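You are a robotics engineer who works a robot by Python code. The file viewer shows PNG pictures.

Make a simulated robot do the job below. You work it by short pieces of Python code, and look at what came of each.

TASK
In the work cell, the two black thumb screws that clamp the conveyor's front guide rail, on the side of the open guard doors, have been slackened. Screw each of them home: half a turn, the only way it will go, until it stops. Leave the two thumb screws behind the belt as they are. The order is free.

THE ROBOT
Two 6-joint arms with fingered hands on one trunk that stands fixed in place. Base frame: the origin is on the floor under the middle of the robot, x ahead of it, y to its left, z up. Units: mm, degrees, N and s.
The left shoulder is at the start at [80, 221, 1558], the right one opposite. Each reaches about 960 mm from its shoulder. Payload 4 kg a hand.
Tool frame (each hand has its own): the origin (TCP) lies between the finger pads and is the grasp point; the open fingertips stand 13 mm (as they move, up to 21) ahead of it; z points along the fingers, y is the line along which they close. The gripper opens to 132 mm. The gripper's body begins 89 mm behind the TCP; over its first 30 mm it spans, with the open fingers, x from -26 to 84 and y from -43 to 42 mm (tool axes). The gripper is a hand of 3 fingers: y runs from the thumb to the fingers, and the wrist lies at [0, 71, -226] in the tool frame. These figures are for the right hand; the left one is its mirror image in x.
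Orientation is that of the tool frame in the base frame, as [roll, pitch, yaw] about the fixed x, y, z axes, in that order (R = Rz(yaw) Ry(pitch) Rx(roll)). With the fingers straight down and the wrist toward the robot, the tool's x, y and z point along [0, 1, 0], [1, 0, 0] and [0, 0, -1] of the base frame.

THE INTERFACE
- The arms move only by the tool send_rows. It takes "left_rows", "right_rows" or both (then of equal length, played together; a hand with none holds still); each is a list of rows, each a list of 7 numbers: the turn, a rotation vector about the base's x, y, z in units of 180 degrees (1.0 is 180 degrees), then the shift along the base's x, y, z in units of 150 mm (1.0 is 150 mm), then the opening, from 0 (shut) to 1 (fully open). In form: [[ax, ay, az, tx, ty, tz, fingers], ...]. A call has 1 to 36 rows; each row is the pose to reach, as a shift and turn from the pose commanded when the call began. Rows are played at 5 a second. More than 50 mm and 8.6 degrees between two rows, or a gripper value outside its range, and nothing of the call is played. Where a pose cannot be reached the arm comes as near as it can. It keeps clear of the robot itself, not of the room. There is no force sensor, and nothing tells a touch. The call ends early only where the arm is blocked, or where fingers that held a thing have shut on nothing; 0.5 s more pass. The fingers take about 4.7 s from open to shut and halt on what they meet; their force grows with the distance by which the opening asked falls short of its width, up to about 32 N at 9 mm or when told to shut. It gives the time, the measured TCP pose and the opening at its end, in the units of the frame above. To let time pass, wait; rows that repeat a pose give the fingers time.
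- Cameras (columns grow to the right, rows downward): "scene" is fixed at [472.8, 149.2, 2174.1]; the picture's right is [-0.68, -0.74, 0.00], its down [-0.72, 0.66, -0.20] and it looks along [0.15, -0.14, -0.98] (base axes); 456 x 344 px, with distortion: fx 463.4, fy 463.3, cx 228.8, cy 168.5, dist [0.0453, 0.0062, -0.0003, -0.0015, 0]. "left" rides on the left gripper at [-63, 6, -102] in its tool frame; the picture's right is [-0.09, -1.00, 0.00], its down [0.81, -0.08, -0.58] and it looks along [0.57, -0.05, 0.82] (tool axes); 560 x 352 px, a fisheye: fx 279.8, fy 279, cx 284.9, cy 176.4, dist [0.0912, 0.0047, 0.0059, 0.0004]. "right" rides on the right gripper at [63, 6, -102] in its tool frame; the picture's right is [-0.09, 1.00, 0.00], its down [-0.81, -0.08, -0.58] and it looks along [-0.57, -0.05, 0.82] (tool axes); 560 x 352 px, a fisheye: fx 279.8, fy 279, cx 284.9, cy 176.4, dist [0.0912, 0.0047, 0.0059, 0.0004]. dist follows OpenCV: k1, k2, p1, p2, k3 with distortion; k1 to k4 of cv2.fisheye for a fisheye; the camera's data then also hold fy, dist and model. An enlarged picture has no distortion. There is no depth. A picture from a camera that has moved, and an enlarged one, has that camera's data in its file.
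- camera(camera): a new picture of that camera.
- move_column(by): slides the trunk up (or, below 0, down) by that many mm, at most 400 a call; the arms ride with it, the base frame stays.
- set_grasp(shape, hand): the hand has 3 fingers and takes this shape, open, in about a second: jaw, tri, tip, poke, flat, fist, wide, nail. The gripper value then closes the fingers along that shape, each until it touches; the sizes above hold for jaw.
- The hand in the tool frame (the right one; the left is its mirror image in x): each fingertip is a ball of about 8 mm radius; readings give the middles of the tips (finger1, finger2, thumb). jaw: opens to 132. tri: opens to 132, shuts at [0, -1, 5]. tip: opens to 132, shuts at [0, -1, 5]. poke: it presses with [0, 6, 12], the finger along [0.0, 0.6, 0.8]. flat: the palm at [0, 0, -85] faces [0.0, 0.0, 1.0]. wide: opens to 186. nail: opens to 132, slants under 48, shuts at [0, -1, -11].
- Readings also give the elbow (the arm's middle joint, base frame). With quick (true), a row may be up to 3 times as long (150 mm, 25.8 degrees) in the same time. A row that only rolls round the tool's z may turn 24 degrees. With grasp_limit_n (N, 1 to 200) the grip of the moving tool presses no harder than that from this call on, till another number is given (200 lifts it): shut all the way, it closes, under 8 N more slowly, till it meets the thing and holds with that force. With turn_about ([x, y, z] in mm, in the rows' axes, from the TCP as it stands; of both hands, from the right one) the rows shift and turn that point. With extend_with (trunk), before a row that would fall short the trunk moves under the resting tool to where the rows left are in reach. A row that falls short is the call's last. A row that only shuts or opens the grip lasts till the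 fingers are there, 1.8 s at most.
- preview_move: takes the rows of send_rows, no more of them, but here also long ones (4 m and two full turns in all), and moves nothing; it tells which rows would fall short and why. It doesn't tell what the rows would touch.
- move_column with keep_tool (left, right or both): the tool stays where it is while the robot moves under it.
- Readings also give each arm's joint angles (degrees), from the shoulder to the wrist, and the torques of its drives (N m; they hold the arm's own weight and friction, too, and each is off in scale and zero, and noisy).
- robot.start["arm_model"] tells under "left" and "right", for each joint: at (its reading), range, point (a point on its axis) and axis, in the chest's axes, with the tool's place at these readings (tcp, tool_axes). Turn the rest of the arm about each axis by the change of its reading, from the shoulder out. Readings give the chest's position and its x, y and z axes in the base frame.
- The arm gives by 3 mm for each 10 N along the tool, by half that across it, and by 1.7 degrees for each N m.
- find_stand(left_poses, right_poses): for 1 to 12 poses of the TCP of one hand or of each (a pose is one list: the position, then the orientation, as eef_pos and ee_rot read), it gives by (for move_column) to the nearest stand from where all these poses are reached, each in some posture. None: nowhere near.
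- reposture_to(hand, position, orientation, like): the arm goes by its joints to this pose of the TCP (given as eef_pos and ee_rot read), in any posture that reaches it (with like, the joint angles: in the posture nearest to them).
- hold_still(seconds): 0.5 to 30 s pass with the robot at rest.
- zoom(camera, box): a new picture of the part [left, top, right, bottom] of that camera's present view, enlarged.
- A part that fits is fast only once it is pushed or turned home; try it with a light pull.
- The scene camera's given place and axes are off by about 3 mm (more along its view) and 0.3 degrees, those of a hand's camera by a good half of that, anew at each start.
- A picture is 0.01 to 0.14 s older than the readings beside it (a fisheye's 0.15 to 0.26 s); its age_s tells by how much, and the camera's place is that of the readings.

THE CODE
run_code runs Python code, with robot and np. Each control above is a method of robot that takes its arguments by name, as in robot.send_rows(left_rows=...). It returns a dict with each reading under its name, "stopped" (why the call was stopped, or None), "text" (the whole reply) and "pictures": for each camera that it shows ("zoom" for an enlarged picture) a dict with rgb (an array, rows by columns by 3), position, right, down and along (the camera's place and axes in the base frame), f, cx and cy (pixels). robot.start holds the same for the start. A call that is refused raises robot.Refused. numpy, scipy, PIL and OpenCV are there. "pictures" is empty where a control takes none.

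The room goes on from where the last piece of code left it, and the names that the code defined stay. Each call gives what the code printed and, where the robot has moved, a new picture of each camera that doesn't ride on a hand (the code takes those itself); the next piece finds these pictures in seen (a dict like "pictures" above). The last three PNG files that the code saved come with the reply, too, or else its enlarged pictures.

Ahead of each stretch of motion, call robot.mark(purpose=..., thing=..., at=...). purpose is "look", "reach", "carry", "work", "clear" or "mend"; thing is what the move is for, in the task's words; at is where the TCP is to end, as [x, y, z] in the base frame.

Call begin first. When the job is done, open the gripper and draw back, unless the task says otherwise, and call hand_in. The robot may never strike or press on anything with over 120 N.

Request:
begin()

```text
The code runs in /workdir/runs/start0.
time: 0.0
left_eef_pos: [600.0, 221.3, 941.8]
left_ee_rot: [-179.9, 0.1, 90.0]
left_grip_width: 131.8
left_shape: jaw
left_fingertips: [[-11.9, 74.4, 5.1], [12.3, 73.5, 4.9], [-0.2, -75.2, 4.3]]
left_joint angles: [0.0, 38.7, 0.0, 37.3, 0.0, -115.9, 0.0]
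left_joint torques: [0.37, 20.07, -0.22, 5.88, 0.09, -0.47, 0.15]
left_elbow: [344.0, 222.4, 1290.9]
right_eef_pos: [600.5, -222.4, 942.5]
right_ee_rot: [-179.9, 0.1, 90.0]
right_grip_width: 131.7
right_shape: jaw
right_fingertips: [[12.0, 73.3, 5.4], [-11.9, 74.7, 5.4], [-0.1, -75.2, 3.5]]
right_joint angles: [0.0, 38.8, 0.0, 37.3, 0.0, -115.9, 0.0]
right_joint torques: [-2.49, 20.5, 0.82, 3.36, -0.57, -0.62, 0.31]
right_elbow: [343.5, -219.8, 1289.3]
trunk travel left (down, up): [-811.0, 29.0]
chest position: [5.9, -1.0, 1557.6]
chest axes: [[1.0, 0.0, -0.0036], [0.0, 1.0, 0.0], [0.0036, 0.0, 1.0]]
at 0 s; pictures: scene
```

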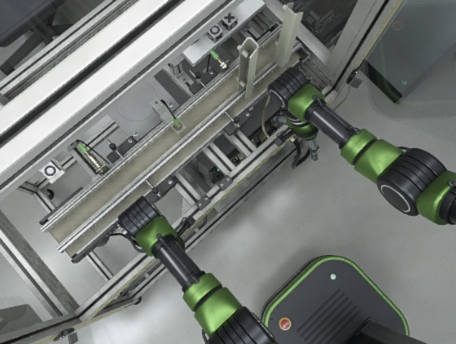

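```python
from PIL import Image
import cv2, json
print(robot.start.keys())
print(robot.start['arm_model'])
def save(p,name,scale=1):
    im=Image.fromarray(np.asarray(p['rgb']).astype(np.uint8))
    if scale!=1: im=im.resize((int(im.width*scale),int(im.height*scale)),Image.LANCZOS)
    im.save(name)
def info(p):
    return {k:v for k,v in p.items() if k!='rgb'}
z=robot.zoom(camera='scene',box=[0,0,456,344])['pictures']['zoom']
print(z['rgb'].shape,info(z))
save(z,'a.png')
L=robot.camera(camera='left')['pictures']['left']; R=robot.camera(camera='right')['pictures']['right']
print(info(L),info(R))
save(L,'l.png',2); save(R,'r.png',2)
L0,R0=L,R
```

```text
dict_keys(['stopped', 'text', 'time', 'left_eef_pos', 'left_ee_rot', 'left_grip_width', 'left_shape', 'left_fingertips', 'left_joint angles', 'left_joint torques', 'left_elbow', 'right_eef_pos', 'right_ee_rot', 'right_grip_width', 'right_shape', 'right_fingertips', 'right_joint angles', 'right_joint torques', 'right_elbow', 'trunk travel left (down, up)', 'chest position', 'chest axes', 'pictures', 'arm_model'])
{'left': {'at': [-0.01, 38.75, 0.0, 37.25, -0.01, -115.86, -0.01], 'range': [[-107.0, 107.0], [-66.0, 124.0], [0.0, 0.0], [2.0, 147.0], [-164.0, 164.0], [-115.0, 115.0], [-172.0, 172.0]], 'point': [[74.0, 220.8, 104.0], [74.4, 220.8, 0.4], [145.1, 220.8, -87.1], [339.7, 220.8, -267.3], [436.9, 220.8, -330.3], [662.8, 220.8, -385.7], [618.1, 220.8, -439.6]], 'axis': [[-0.0036, 0.0, 1.0], [-0.0001, -1.0, 0.0], [0.0, 0.0, 0.0], [-0.0001, -1.0, 0.0], [-0.9712, 0.0001, 0.2384], [-0.0001, -1.0, -0.0002], [0.6382, -0.0002, 0.7699]], 'slides': [False, False, False, False, False, False, False], 'tcp': [593.4, 220.8, -611.8], 'tool_axes': [[0.0003, 1.0, 0.0001], [1.0, -0.0003, 0.006], [0.006, 0.0001, -1.0]]}, 'right': {'at':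 [0.0, 38.76, 0.0, 37.31, 0.0, -115.95, 0.0], 'range': [[-107.0, 107.0], [-66.0, 124.0], [0.0, 0.0], [2.0, 147.0], [-164.0, 164.0], [-115.0, 115.0], [-172.0, 172.0]], 'point': [[74.0, -220.8, 104.0], [74.4, -220.8, 0.4], [145.2, -220.8, -87.1], [339.7, -220.8, -267.3], [437.0, -220.8, -330.1], [663.0, -220.9, -385.3], [618.3, -220.8, -439.1]], 'axis': [[0.0036, 0.0, -1.0], [-0.0001, -1.0, 0.0], [0.0, 0.0, 0.0], [-0.0001, -1.0, 0.0], [0.9715, -0.0001, -0.2372], [-0.0001, -1.0, 0.0], [-0.6383, 0.0001, -0.7698]], 'slides': [False, False, False, False, False, False, False], 'tcp': [593.6, -220.8, -611.3], 'tool_axes': [[0.0, 1.0, 0.0001], [1.0, 0.0, 0.0058], [0.0058, 0.0001, -1.0]]}}
(347, 456, 3) {'position': array([ 472.8,  149.2, 2174.1]), 'right': array([-0.6761, -0.7368,  0.    ]), 'down': array([-0.7218,  0.6622, -0.2013]), 'along': array([ 0.1483, -0.1361, -0.9795]), 'f': 468.6, 'cx': 228.2, 'cy': 169.8, 'age_s': 0.11}
{'position': array([ 607. ,  158.3, 1044.9]), 'right': array([-0.9957, -0.0927,  0.0031]), 'down': array([-0.0741,  0.8138,  0.5764]), 'along': array([-0.056 ,  0.5736, -0.8171]), 'f': 279.8, 'cx': 284.9, 'cy': 176.4, 'fy': 279.0, 'dist': array([0.0912, 0.0047, 0.0059, 0.0004]), 'model': 'fisheye', 'age_s': 0.202} {'position': array([ 606.3, -157.8, 1043.4]), 'right': array([ 0.9956, -0.0934, -0.0027]), 'down': array([-0.0749, -0.8146,  0.5753]), 'along': array([-0.0559, -0.5725, -0.818 ]), 'f': 279.8, 'cx': 284.9, 'cy': 176.4, 'fy': 279.0, 'dist': array([0.0912, 0.0047, 0.0059, 0.0004]), 'model': 'fisheye', 'age_s': 0.185}
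at 0 s; pictures: a.png, l.png, r.png
```

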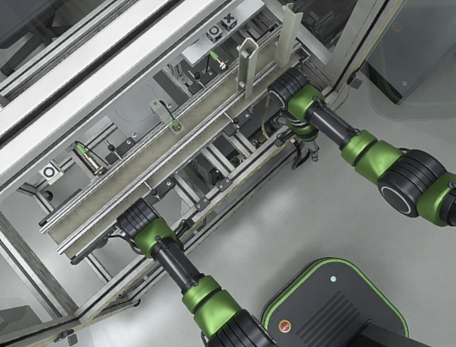

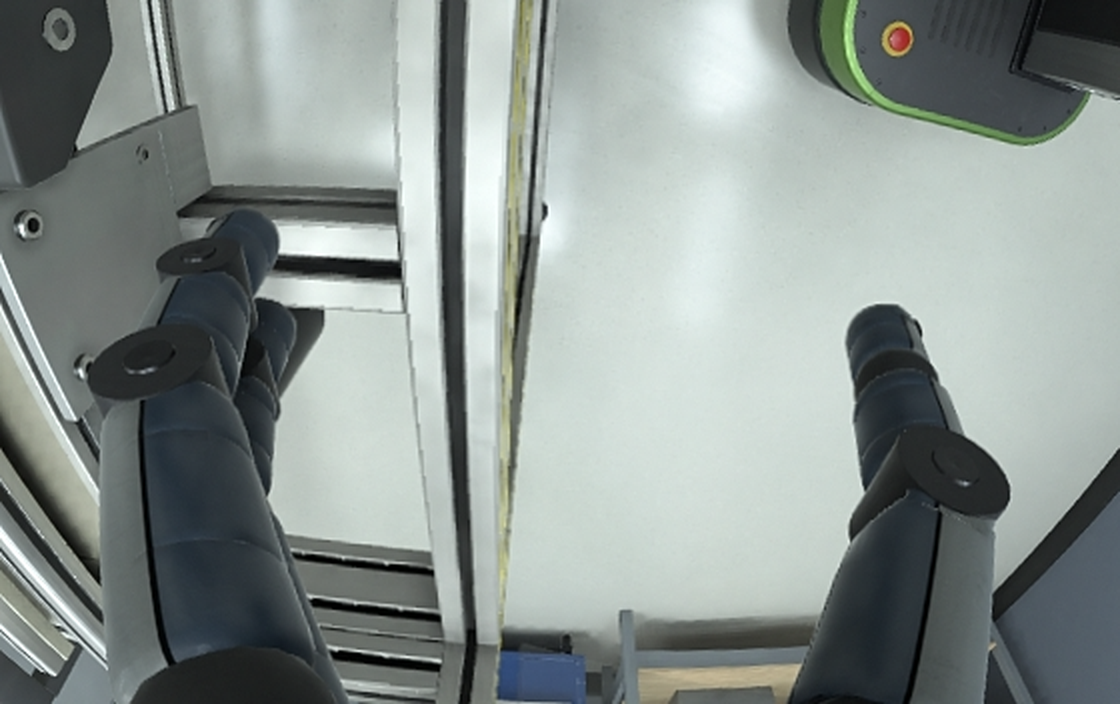

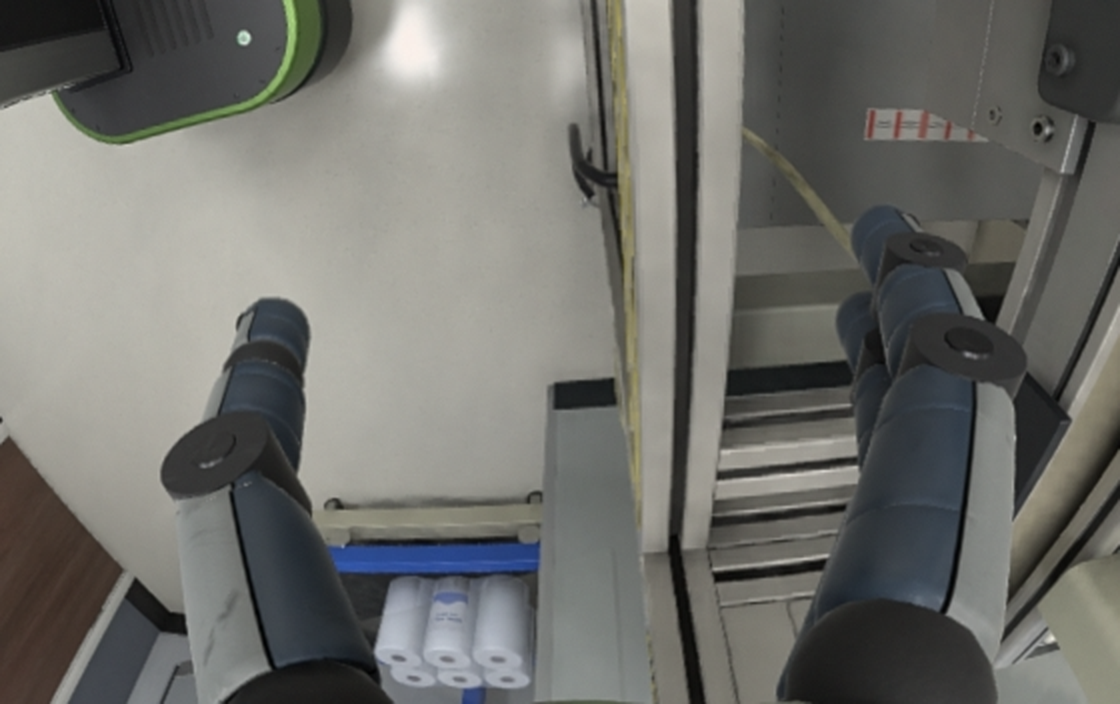

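```python
Z={}
for n,b in dict(a=[120,90,272,205],b=[125,155,201,212],c=[195,95,271,152]).items():
    z=robot.zoom(camera='scene',box=b)['pictures']['zoom'];Z[n]=z
    print(z['rgb'].shape,info(z))
    save(z,n+'.png',2.4)
```

```text
(347, 456, 3) {'position': array([ 472.8,  149.2, 2174.1]), 'right': array([-0.6761, -0.7368,  0.    ]), 'down': array([-0.7218,  0.6622, -0.2013]), 'along': array([ 0.1483, -0.1361, -0.9795]), 'f': 1393.7, 'cx': 325.9, 'cy': 236.3, 'age_s': 0.11}
(347, 456, 3) {'position': array([ 472.8,  149.2, 2174.1]), 'right': array([-0.6761, -0.7368,  0.    ]), 'down': array([-0.7218,  0.6622, -0.2013]), 'along': array([ 0.1483, -0.1361, -0.9795]), 'f': 2792.0, 'cx': 623.2, 'cy': 83.1, 'age_s': 0.11}
(347, 456, 3) {'position': array([ 472.8,  149.2, 2174.1]), 'right': array([-0.6761, -0.7368,  0.    ]), 'down': array([-0.7218,  0.6622, -0.2013]), 'along': array([ 0.1483, -0.1361, -0.9795]), 'f': 2780.0, 'cx': 202.5, 'cy': 443.0, 'age_s': 0.11}
at 0 s; pictures: a.png, b.png, c.png
```

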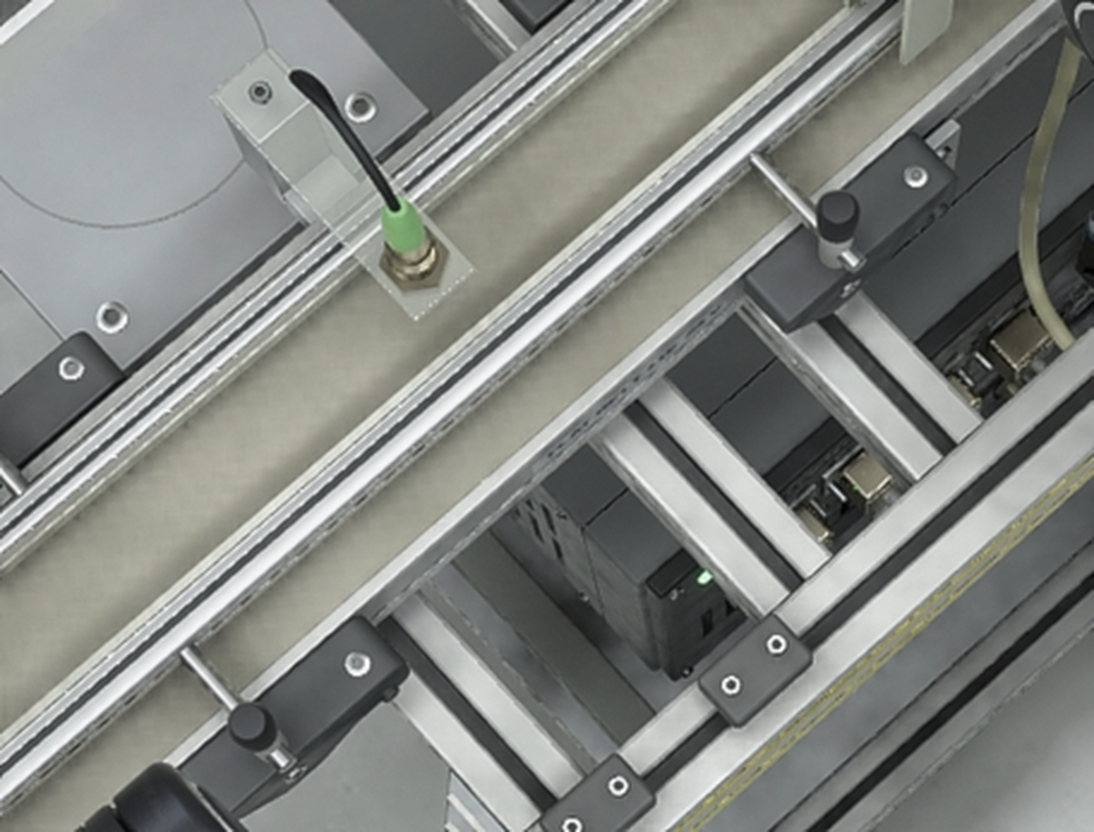

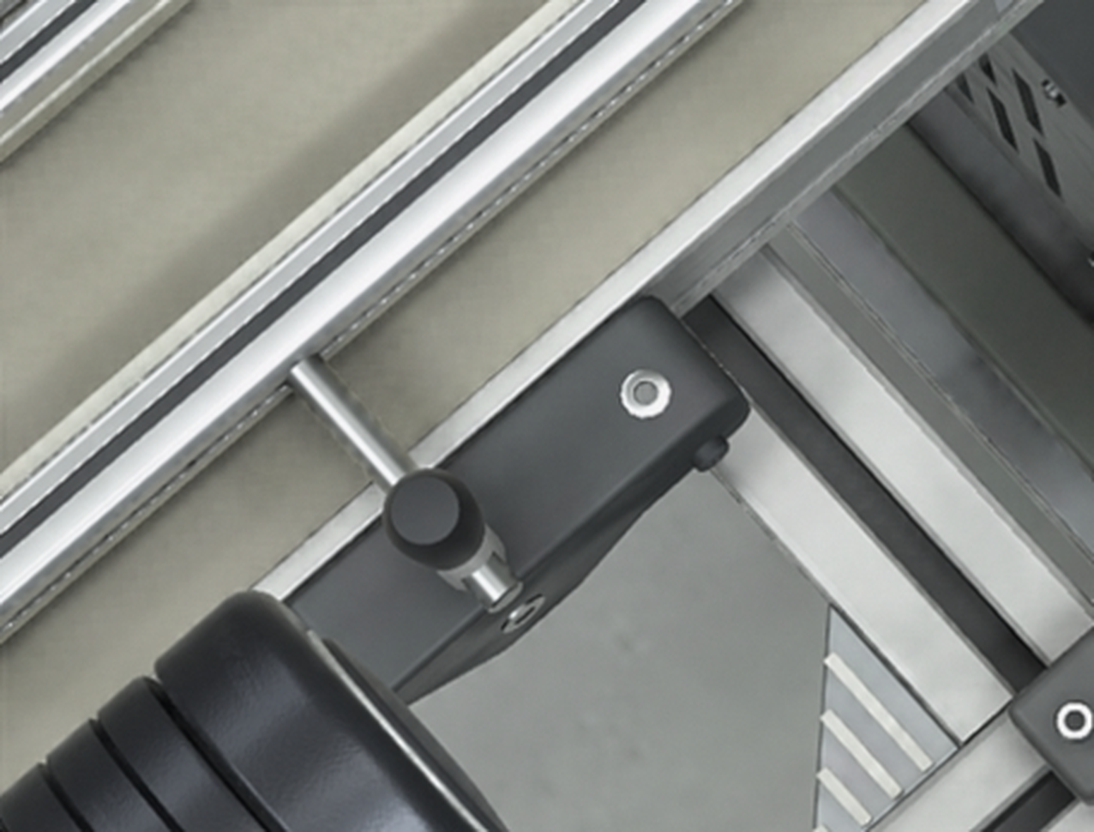

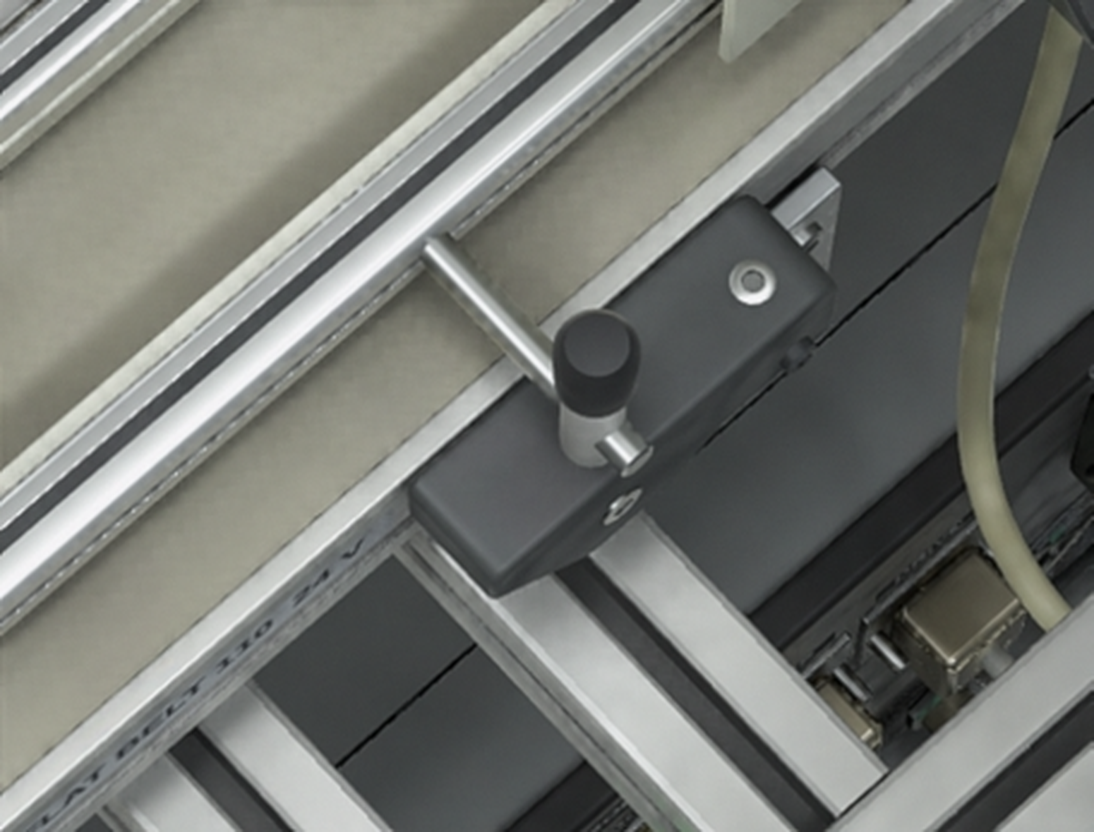

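```python
for n,b in dict(d=[0,0,228,172],e=[200,0,428,172],f=[0,130,228,302]).items():
    z=robot.zoom(camera='scene',box=b)['pictures']['zoom'];Z[n]=z
    print(z['rgb'].shape,info(z))
    save(z,n+'.png',2.4)
def ray(p,u,v):
    if p.get('model')=='fisheye':
        K=np.array([[p['f'],0,p['cx']],[0,p['fy'],p['cy']],[0,0,1.]])
        x,y=cv2.fisheye.undistortPoints(np.array([[[u,v]]],float),K,np.array(p['dist'],float))[0,0]
    elif 'dist' in p:
        K=np.array([[p['f'],0,p['cx']],[0,p['fy'],p['cy']],[0,0,1.]])
        x,y=cv2.undistortPoints(np.array([[[u,v]]],float),K,np.array(p['dist'],float))[0,0]
    else:
        x,y=(u-p['cx'])/p['f'],(v-p['cy'])/p['f']
    d=x*np.array(p['right'])+y*np.array(p['down'])+np.array(p['along'])
    return np.array(p['position'],float),d/np.linalg.norm(d)
def atz(p,u,v,z):
    o,d=ray(p,u,v); return o+d*(z-o[2])/d[2]
for z in (900,950,1000,1050,1100):
    print(z,atz(Z['b'],424/2.4,509/2.4,z),atz(Z['c'],597/2.4,343/2.4,z))
```

```text
(347, 456, 3) {'position': array([ 472.8,  149.2, 2174.1]), 'right': array([-0.6761, -0.7368,  0.    ]), 'down': array([-0.7218,  0.6622, -0.2013]), 'along': array([ 0.1483, -0.1361, -0.9795]), 'f': 939.1, 'cx': 457.3, 'cy': 339.4, 'age_s': 0.11}
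(347, 456, 3) {'position': array([ 472.8,  149.2, 2174.1]), 'right': array([-0.6761, -0.7368,  0.    ]), 'down': array([-0.7218,  0.6622, -0.2013]), 'along': array([ 0.1483, -0.1361, -0.9795]), 'f': 932.3, 'cx': 57.7, 'cy': 338.1, 'age_s': 0.11}
(347, 456, 3) {'position': array([ 472.8,  149.2, 2174.1]), 'right': array([-0.6761, -0.7368,  0.    ]), 'down': array([-0.7218,  0.6622, -0.2013]), 'along': array([ 0.1483, -0.1361, -0.9795]), 'f': 937.0, 'cx': 456.8, 'cy': 77.8, 'age_s': 0.11}
900 [760.25279069 165.08850737 900.        ] [ 758.76372083 -143.245544    900.        ]
950 [748.97216944 164.46498852 950.        ] [ 747.54153572 -131.7689902   950.        ]
1000 [ 737.69154819  163.84146967 1000.        ] [ 736.31935062 -120.29243639 1000.        ]
1050 [ 726.41092694  163.21795082 1050.        ] [ 725.09716551 -108.81588259 1050.        ]
1100 [ 715.13030569  162.59443197 1100.        ] [ 713.87498041  -97.33932879 1100.        ]
at 0 s; pictures: d.png, e.png, f.png
```

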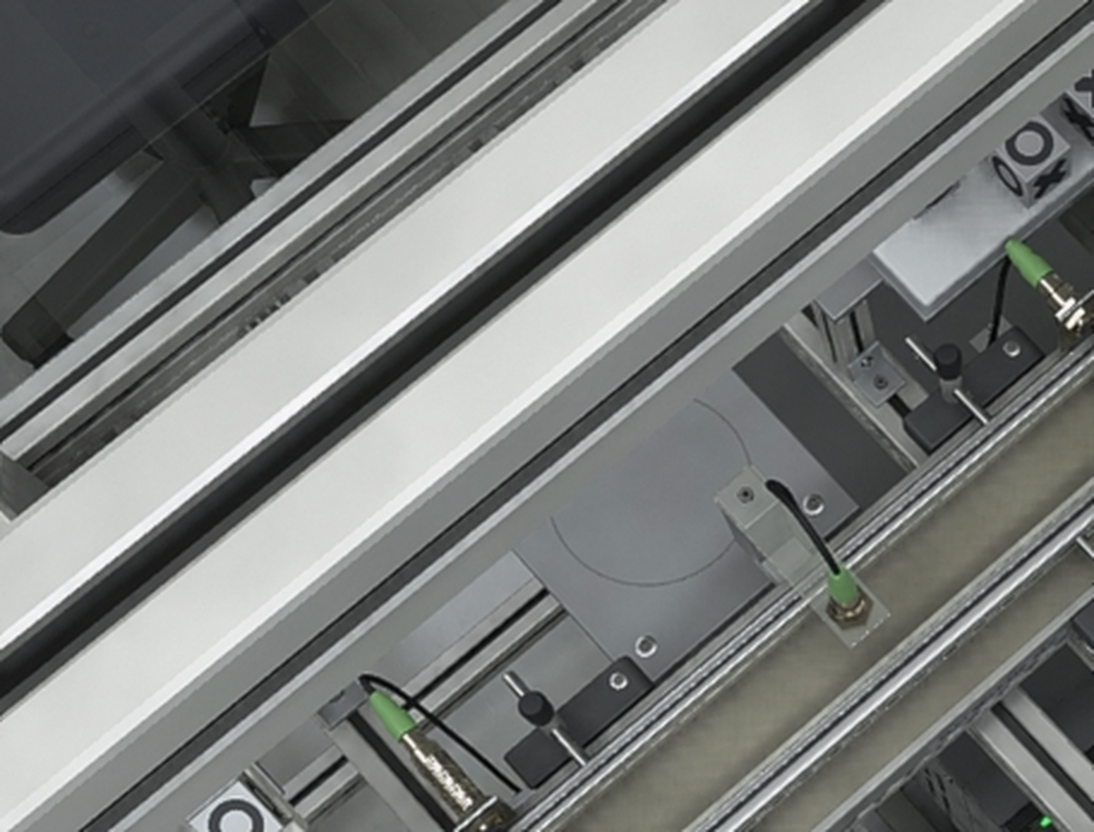

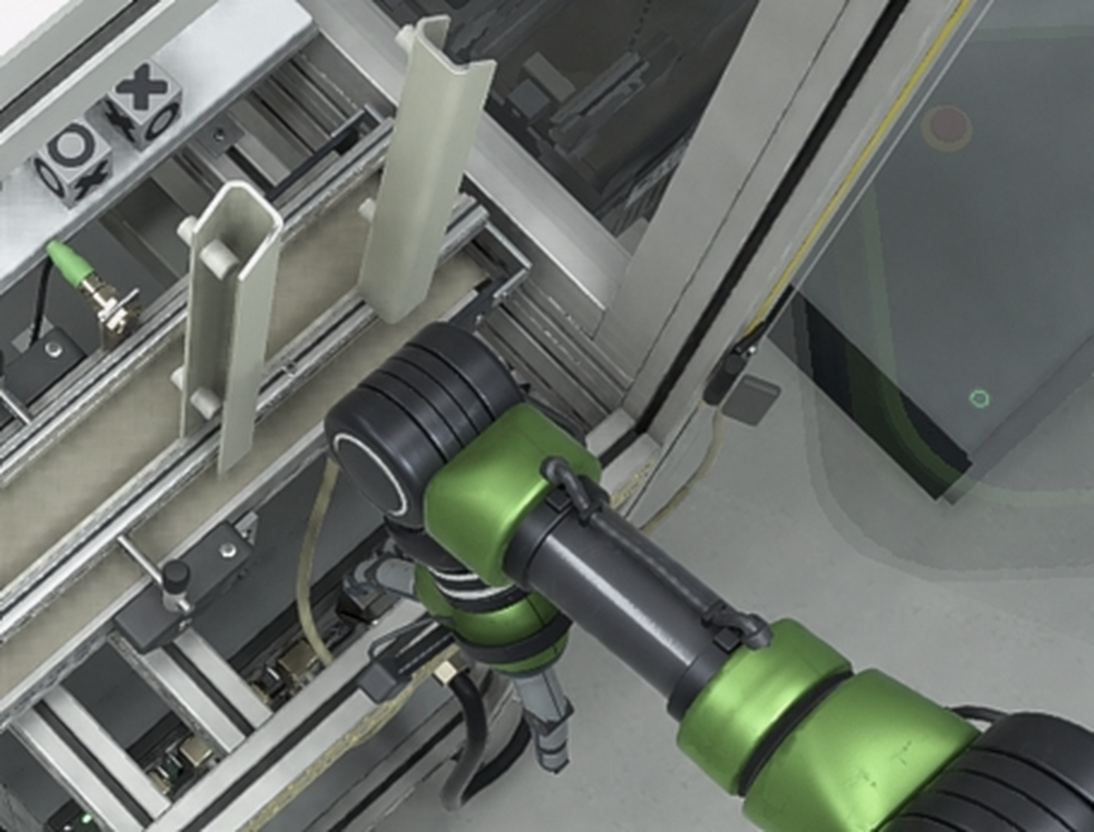

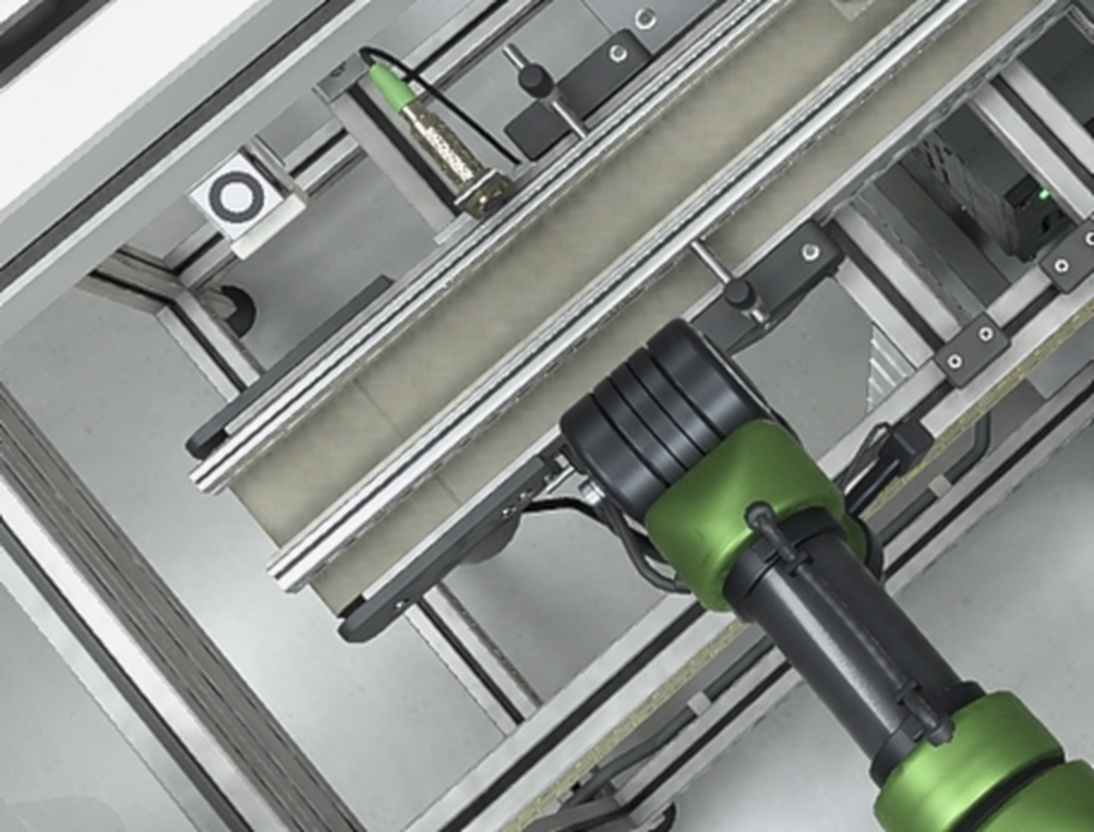

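```python
np.set_printoptions(precision=1,suppress=True)
def tri(*rs):
    A=np.zeros((3,3));b=np.zeros(3)
    for o,d in rs:
        M=np.eye(3)-np.outer(d,d);A+=M;b+=M@o
    x=np.linalg.solve(A,b)
    return x,[round(float(np.linalg.norm(np.cross(x-o,d))),2) for o,d in rs]
def proj(p,X):
    X=np.atleast_2d(np.array(X,float))-np.array(p['position'])
    c=np.stack([X@np.array(p['right']),X@np.array(p['down']),X@np.array(p['along'])],1)
    if p.get('model')=='fisheye':
        r=np.hypot(c[:,0],c[:,1]);th=np.arctan2(r,c[:,2]);k=p['dist']
        td=th*(1+k[0]*th**2+k[1]*th**4+k[2]*th**6+k[3]*th**8)
        return np.stack([p['cx']+p['f']*td*c[:,0]/r,p['cy']+p['fy']*td*c[:,1]/r],1)
    return np.stack([p['cx']+p['f']*c[:,0]/c[:,2],p['cy']+p['f']*c[:,1]/c[:,2]],1)
print(tri(ray(L0,60/2,29/2),ray(Z['b'],521/2.4,611/2.4)))
print(tri(ray(R0,1058/2,60/2),ray(Z['c'],800/2.4,355/2.4)))
for n,b in dict(g=[143,180,169,200],h=[225,109,251,129]).items():
    z=robot.zoom(camera='scene',box=b)['pictures']['zoom'];Z[n]=z
    print(z['rgb'].shape,info(z))
    save(z,n+'.png',2)
```

```text
(array([728.3, 162.8, 921.6]), [1.22, 1.22])
(array([ 726.7, -168.5,  915.3]), [0.97, 0.97])
(347, 456, 3) {'position': array([ 472.8,  149.2, 2174.1]), 'right': array([-0.7, -0.7,  0. ]), 'down': array([-0.7,  0.7, -0.2]), 'along': array([ 0.1, -0.1, -1. ]), 'f': 7329.8, 'cx': 1376.9, 'cy': -165.8, 'age_s': 0.11}
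(347, 456, 3) {'position': array([ 472.8,  149.2, 2174.1]), 'right': array([-0.7, -0.7,  0. ]), 'down': array([-0.7,  0.7, -0.2]), 'along': array([ 0.1, -0.1, -1. ]), 'f': 7329.8, 'cx': 82.8, 'cy': 955.6, 'age_s': 0.11}
at 0 s; pictures: g.png, h.png
```

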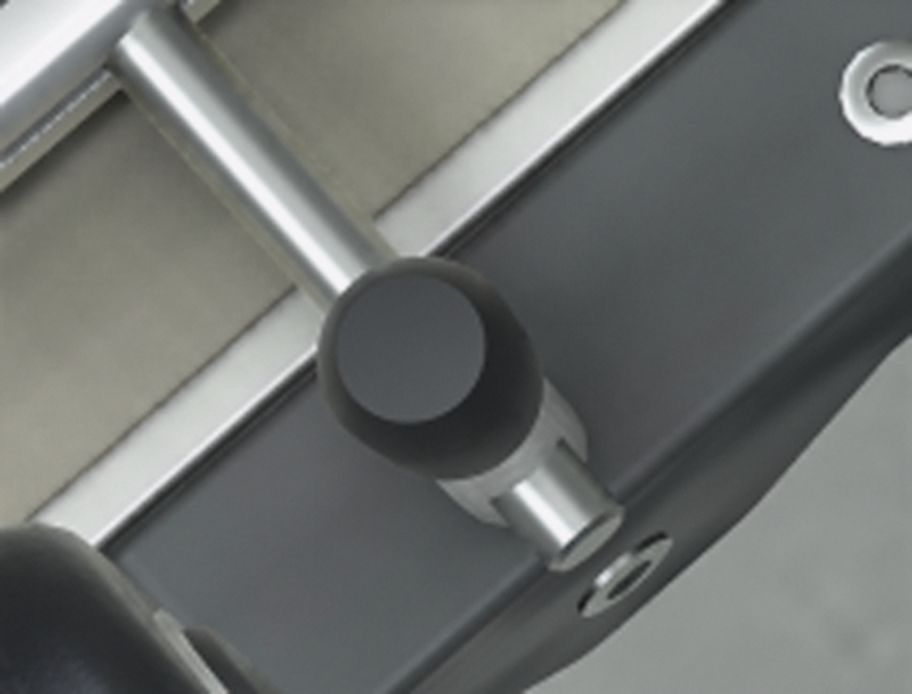

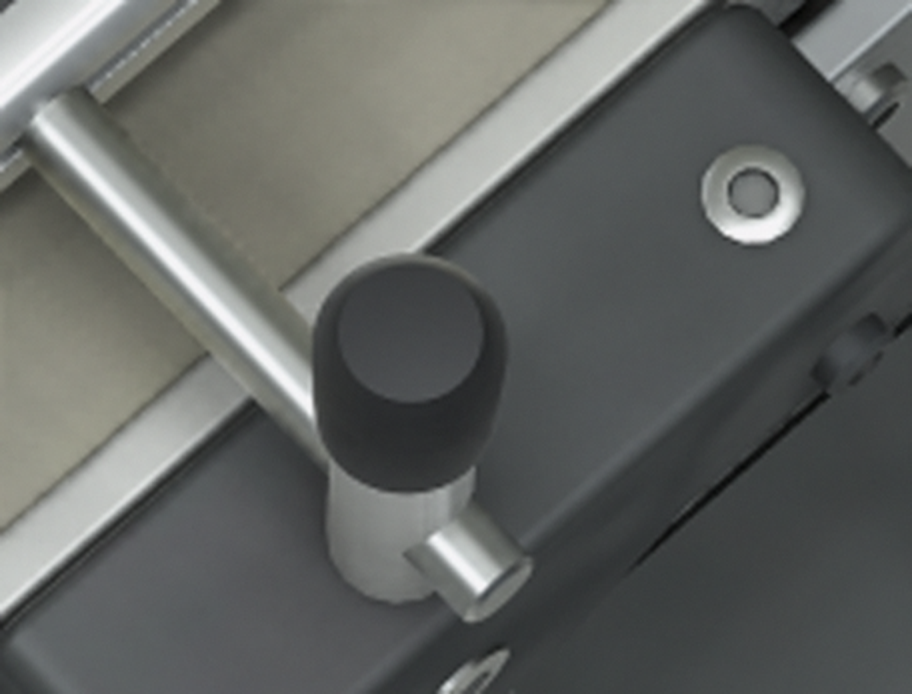

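```python
for n,b in dict(i=[215,25,315,100],j=[140,85,216,142]).items():
    z=robot.zoom(camera='scene',box=b)['pictures']['zoom'];Z[n]=z
    save(z,n+'.png',2.4)
z=robot.zoom(camera='right',box=[440,230,560,352])['pictures']['zoom'];Z['k']=z;save(z,'k.png',2);print(z['rgb'].shape)
print('side screw R',atz(Z['c'],620/2.4,507/2.4,921))
for z in (940,960,980,1000,1020):
    b=atz(Z['e'],222/2.4,477/2.4,z)
    o,d=ray(Z['e'],245/2.4,265/2.4)
    t=tri((o,d),(b,np.array([0,0,1.])))
    print(z,b,atz(Z['e'],250/2.4,447/2.4,z),t)
for z in (930,940,950,960,970,980,985,990):
    print(z,'topL',atz(Z['g'],410/2,348/2,z),'topR',atz(Z['h'],411/2,334/2,z),'rodend',atz(Z['g'],588/2,538/2,z),atz(Z['h'],500/2,590/2,z),'postbase',atz(Z['h'],395/2,535/2,z))
```

```text
(560, 560, 3)
side screw R [ 726.5 -119.1  921. ]
940 [ 773.  -192.1  940. ] [ 775.4 -216.7  940. ] (array([ 772.9, -192.2, 1219.6]), [0.16, 0.16])
960 [ 768.1 -186.6  960. ] [ 770.5 -210.8  960. ] (array([ 768. , -186.7, 1235.1]), [0.15, 0.15])
980 [ 763.3 -181.1  980. ] [ 765.6 -204.8  980. ] (array([ 763.2, -181.2, 1250.6]), [0.15, 0.15])
1000 [ 758.4 -175.5 1000. ] [ 760.7 -198.9 1000. ] (array([ 758.3, -175.6, 1266.1]), [0.15, 0.15])
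1020 [ 753.5 -170.  1020. ] [ 755.8 -193.  1020. ] (array([ 753.4, -170.1, 1281.5]), [0.15, 0.15])
930 topL [753.3 164.8 930. ] topR [ 751.6 -136.1  930. ] rodend [730.5 164.3 930. ] [ 728.9 -125.9  930. ] postbase [ 738.9 -122.5  930. ]
940 topL [751.  164.7 940. ] topR [ 749.3 -133.8  940. ] rodend [728.4 164.2 940. ] [ 726.9 -123.7  940. ] postbase [ 736.8 -120.3  940. ]
950 topL [748.8 164.5 950. ] topR [ 747.1 -131.5  950. ] rodend [726.4 164.1 950. ] [ 724.8 -121.5  950. ] postbase [ 734.6 -118.1  950. ]
960 topL [746.5 164.4 960. ] topR [ 744.9 -129.3  960. ] rodend [724.3 163.9 960. ] [ 722.8 -119.3  960. ] postbase [ 732.5 -116.   960. ]
970 topL [744.3 164.3 970. ] topR [ 742.6 -127.   970. ] rodend [722.2 163.8 970. ] [ 720.7 -117.1  970. ] postbase [ 730.4 -113.8  970. ]
980 topL [742.  164.2 980. ] topR [ 740.4 -124.7  980. ] rodend [720.1 163.7 980. ] [ 718.6 -114.9  980. ] postbase [ 728.2 -111.6  980. ]
985 topL [740.9 164.1 985. ] topR [ 739.3 -123.5  985. ] rodend [719.1 163.6 985. ] [ 717.6 -113.7  985. ] postbase [ 727.2 -110.5  985. ]
990 topL [739.8 164.  990. ] topR [ 738.1 -122.4  990. ] rodend [718.1 163.6 990. ] [ 716.6 -112.6  990. ] postbase [ 726.1 -109.4  990. ]
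at 0 s; pictures: i.png, j.png, k.png
```

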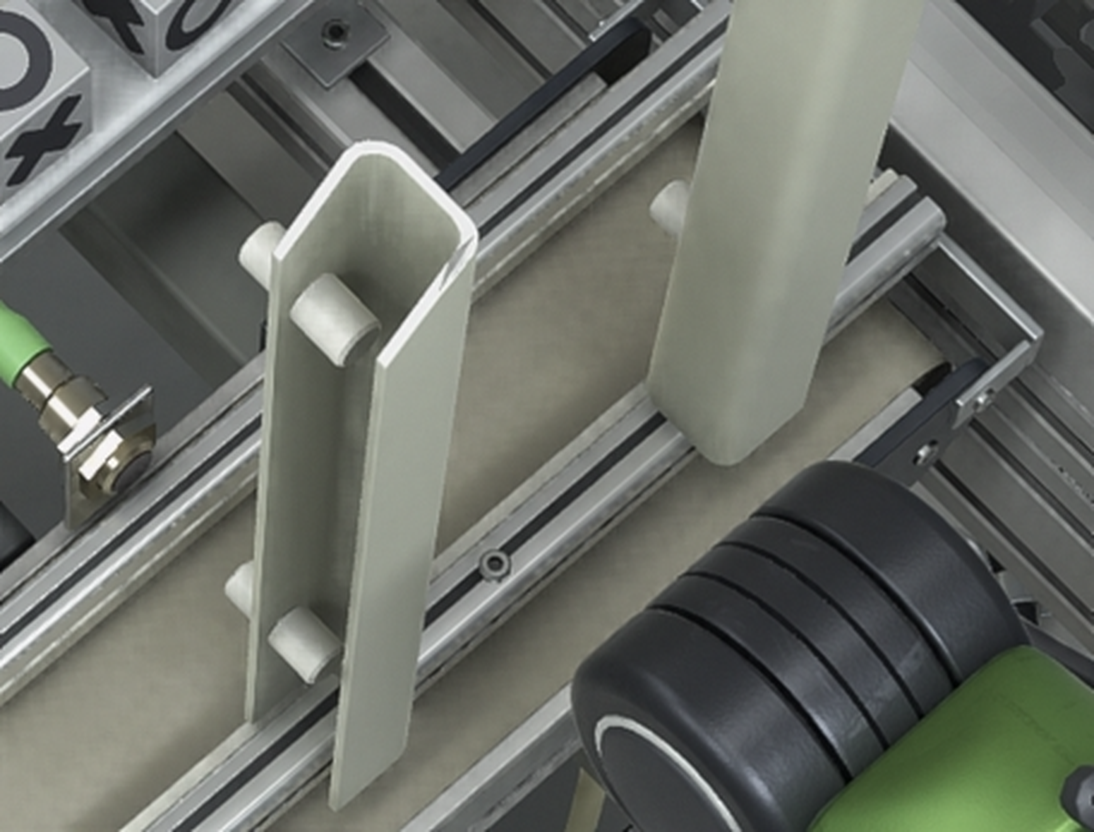

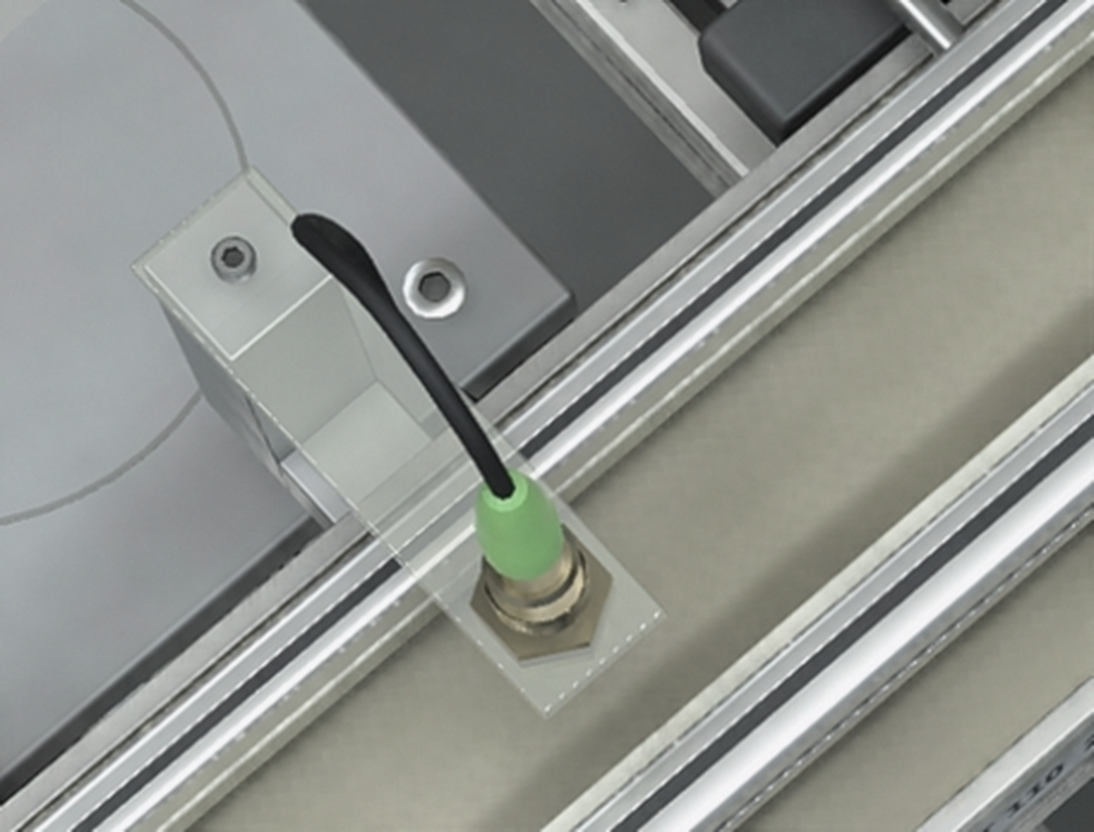

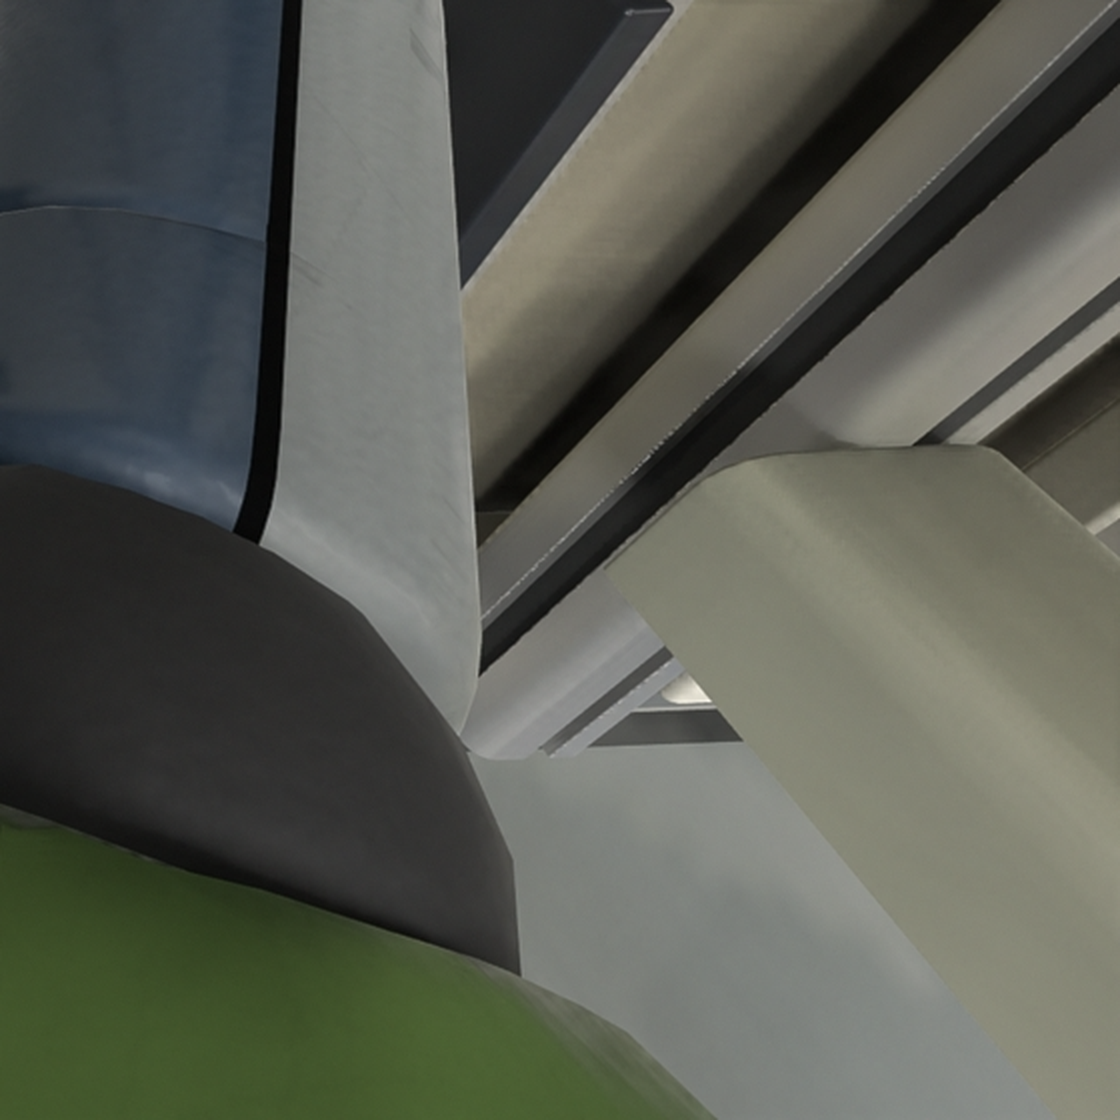

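```python
c,e=tri(ray(Z['k'],605/2,568/2),ray(Z['i'],803/2.4,408/2.4));print(c,e)
zb=c[2]
for nm,(bt,tp) in dict(nearfront=((334,811),(381,366)),frontback=((405,752),(474,245)),rear=((248,722),(276,258))).items():
    b=atz(Z['i'],bt[0]/2.4,bt[1]/2.4,zb)
    print(nm,b,tri(ray(Z['i'],tp[0]/2.4,tp[1]/2.4),(b,np.array([0,0,1.]))))
for z in (950,1000,1050,1100):
    print(z,'plate',atz(Z['j'],547/2.4,716/2.4,z),atz(Z['j'],665/2.4,615/2.4,z),'sensor',atz(Z['j'],542/2.4,595/2.4,z),atz(Z['j'],503/2.4,490/2.4,z))
print('rail',atz(Z['b'],305/2.4,368/2.4,945),atz(Z['c'],435/2.4,245/2.4,945))
from scipy.spatial.transform import Rotation as Rot
from scipy.optimize import least_squares
AM=robot.start['arm_model']
def fk(h,q,chest,cax):
    m=AM[h];R=np.eye(3);t=np.zeros(3);pts=[];axs=[]
    C=np.array(cax).T
    for i in range(7):
        a=np.array(m['axis'][i]);p=np.array(m['point'][i])
        pts.append(C@(R@p+t)+chest);axs.append(C@R@a)
        if np.linalg.norm(a)<.5: continue
        Ri=Rot.from_rotvec(a/np.linalg.norm(a)*np.radians(q[i]-m['at'][i])).as_matrix()
        t=R@(p-Ri@p)+t;R=R@Ri
    return C@(R@np.array(m['tcp'])+t)+chest,C@R@np.array(m['tool_axes']).T,np.array(pts),np.array(axs)
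S=robot.start
for h in ('left','right'):
    print(fk(h,S[h+'_joint angles'],np.array(S['chest position']),S['chest axes']))
```

```text
[ 767.4 -348.2  962. ] [0.53, 0.53]
nearfront [ 769.4 -185.4  962. ] (array([ 769.3, -185.6, 1219.8]), [0.19, 0.19])
frontback [ 768.8 -209.3  962. ] (array([ 768.8, -209.3, 1241.3]), [0.01, 0.01])
rear [ 801.4 -185.6  962. ] (array([ 801.1, -185.9, 1219.5]), [0.42, 0.42])
950 plate [822.3  16.7 950. ] [822.  -12.9 950. ] sensor [840.8   1.7 950. ] [861.6  -6.6 950. ]
1000 plate [ 808.    22.1 1000. ] [ 807.8   -6.3 1000. ] sensor [ 825.8    7.7 1000. ] [ 845.7   -0.2 1000. ]
1050 plate [ 793.7   27.6 1050. ] [ 793.5    0.3 1050. ] sensor [ 810.8   13.7 1050. ] [ 829.8    6.1 1050. ]
1100 plate [ 779.4   33.  1100. ] [ 779.3    6.9 1100. ] sensor [ 795.7   19.8 1100. ] [ 813.9   12.5 1100. ]
rail [785.2 163.5 945. ] [ 784.3 -123.3  945. ]
(array([596.7, 219.9, 943.5]), array([[-0.,  1.,  0.],
       [ 1.,  0.,  0.],
       [ 0.,  0., -1.]]), array([[  80.3,  219.8, 1661.3],
       [  80.3,  219.8, 1557.7],
       [ 150.6,  219.8, 1469.9],
       [ 344.4,  219.8, 1288.8],
       [ 441.4,  219.9, 1225.5],
       [ 667.1,  219.9, 1169.3],
       [ 622.1,  219.9, 1115.6]]), array([[ 0. ,  0. ,  1. ],
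       [ 0. , -1. ,  0. ],
       [ 0. ,  0. ,  0. ],
       [ 0. , -1. ,  0. ],
       [-1. , -0. ,  0.2],
       [ 0. , -1. , -0. ],
       [ 0.6,  0. ,  0.8]]))
(array([ 597.9, -221.8,  944.4]), array([[ 0.,  1.,  0.],
       [ 1.,  0.,  0.],
       [ 0.,  0., -1.]]), array([[  80.3, -221.8, 1661.3],
       [  80.3, -221.8, 1557.7],
       [ 150.8, -221.8, 1470. ],
       [ 344.8, -221.8, 1289.3],
       [ 441.9, -221.8, 1226.2],
       [ 667.8, -221.9, 1170.3],
       [ 622.9, -221.8, 1116.6]]), array([[ 0. ,  0. , -1. ],
       [-0. , -1. ,  0. ],
       [ 0. ,  0. ,  0. ],
       [-0. , -1. ,  0. ],
       [ 1. , -0. , -0.2],
       [-0. , -1. ,  0. ],
       [-0.6,  0. , -0.8]]))
at 0 s; pictures: none, as the robot has not moved
```

```python
for n,b in dict(m=[250,60,370,170],n=[100,185,210,270]).items():
    r=robot.zoom(camera='scene',box=b);z=r['pictures']['zoom'];Z[n]=z
    save(z,n+'.png',2.4);print(z['rgb'].shape)
print(r['text'])
r=robot.zoom(camera='scene',box=[0,200,200,344]);Z['o']=r['pictures']['zoom'];save(Z['o'],'o.png',2.4)
```

```text
(347, 456, 3)
(347, 456, 3)
4.09 times; it has an f, cx and cy of its own
at 0 s; pictures: m.png, n.png, o.png
```

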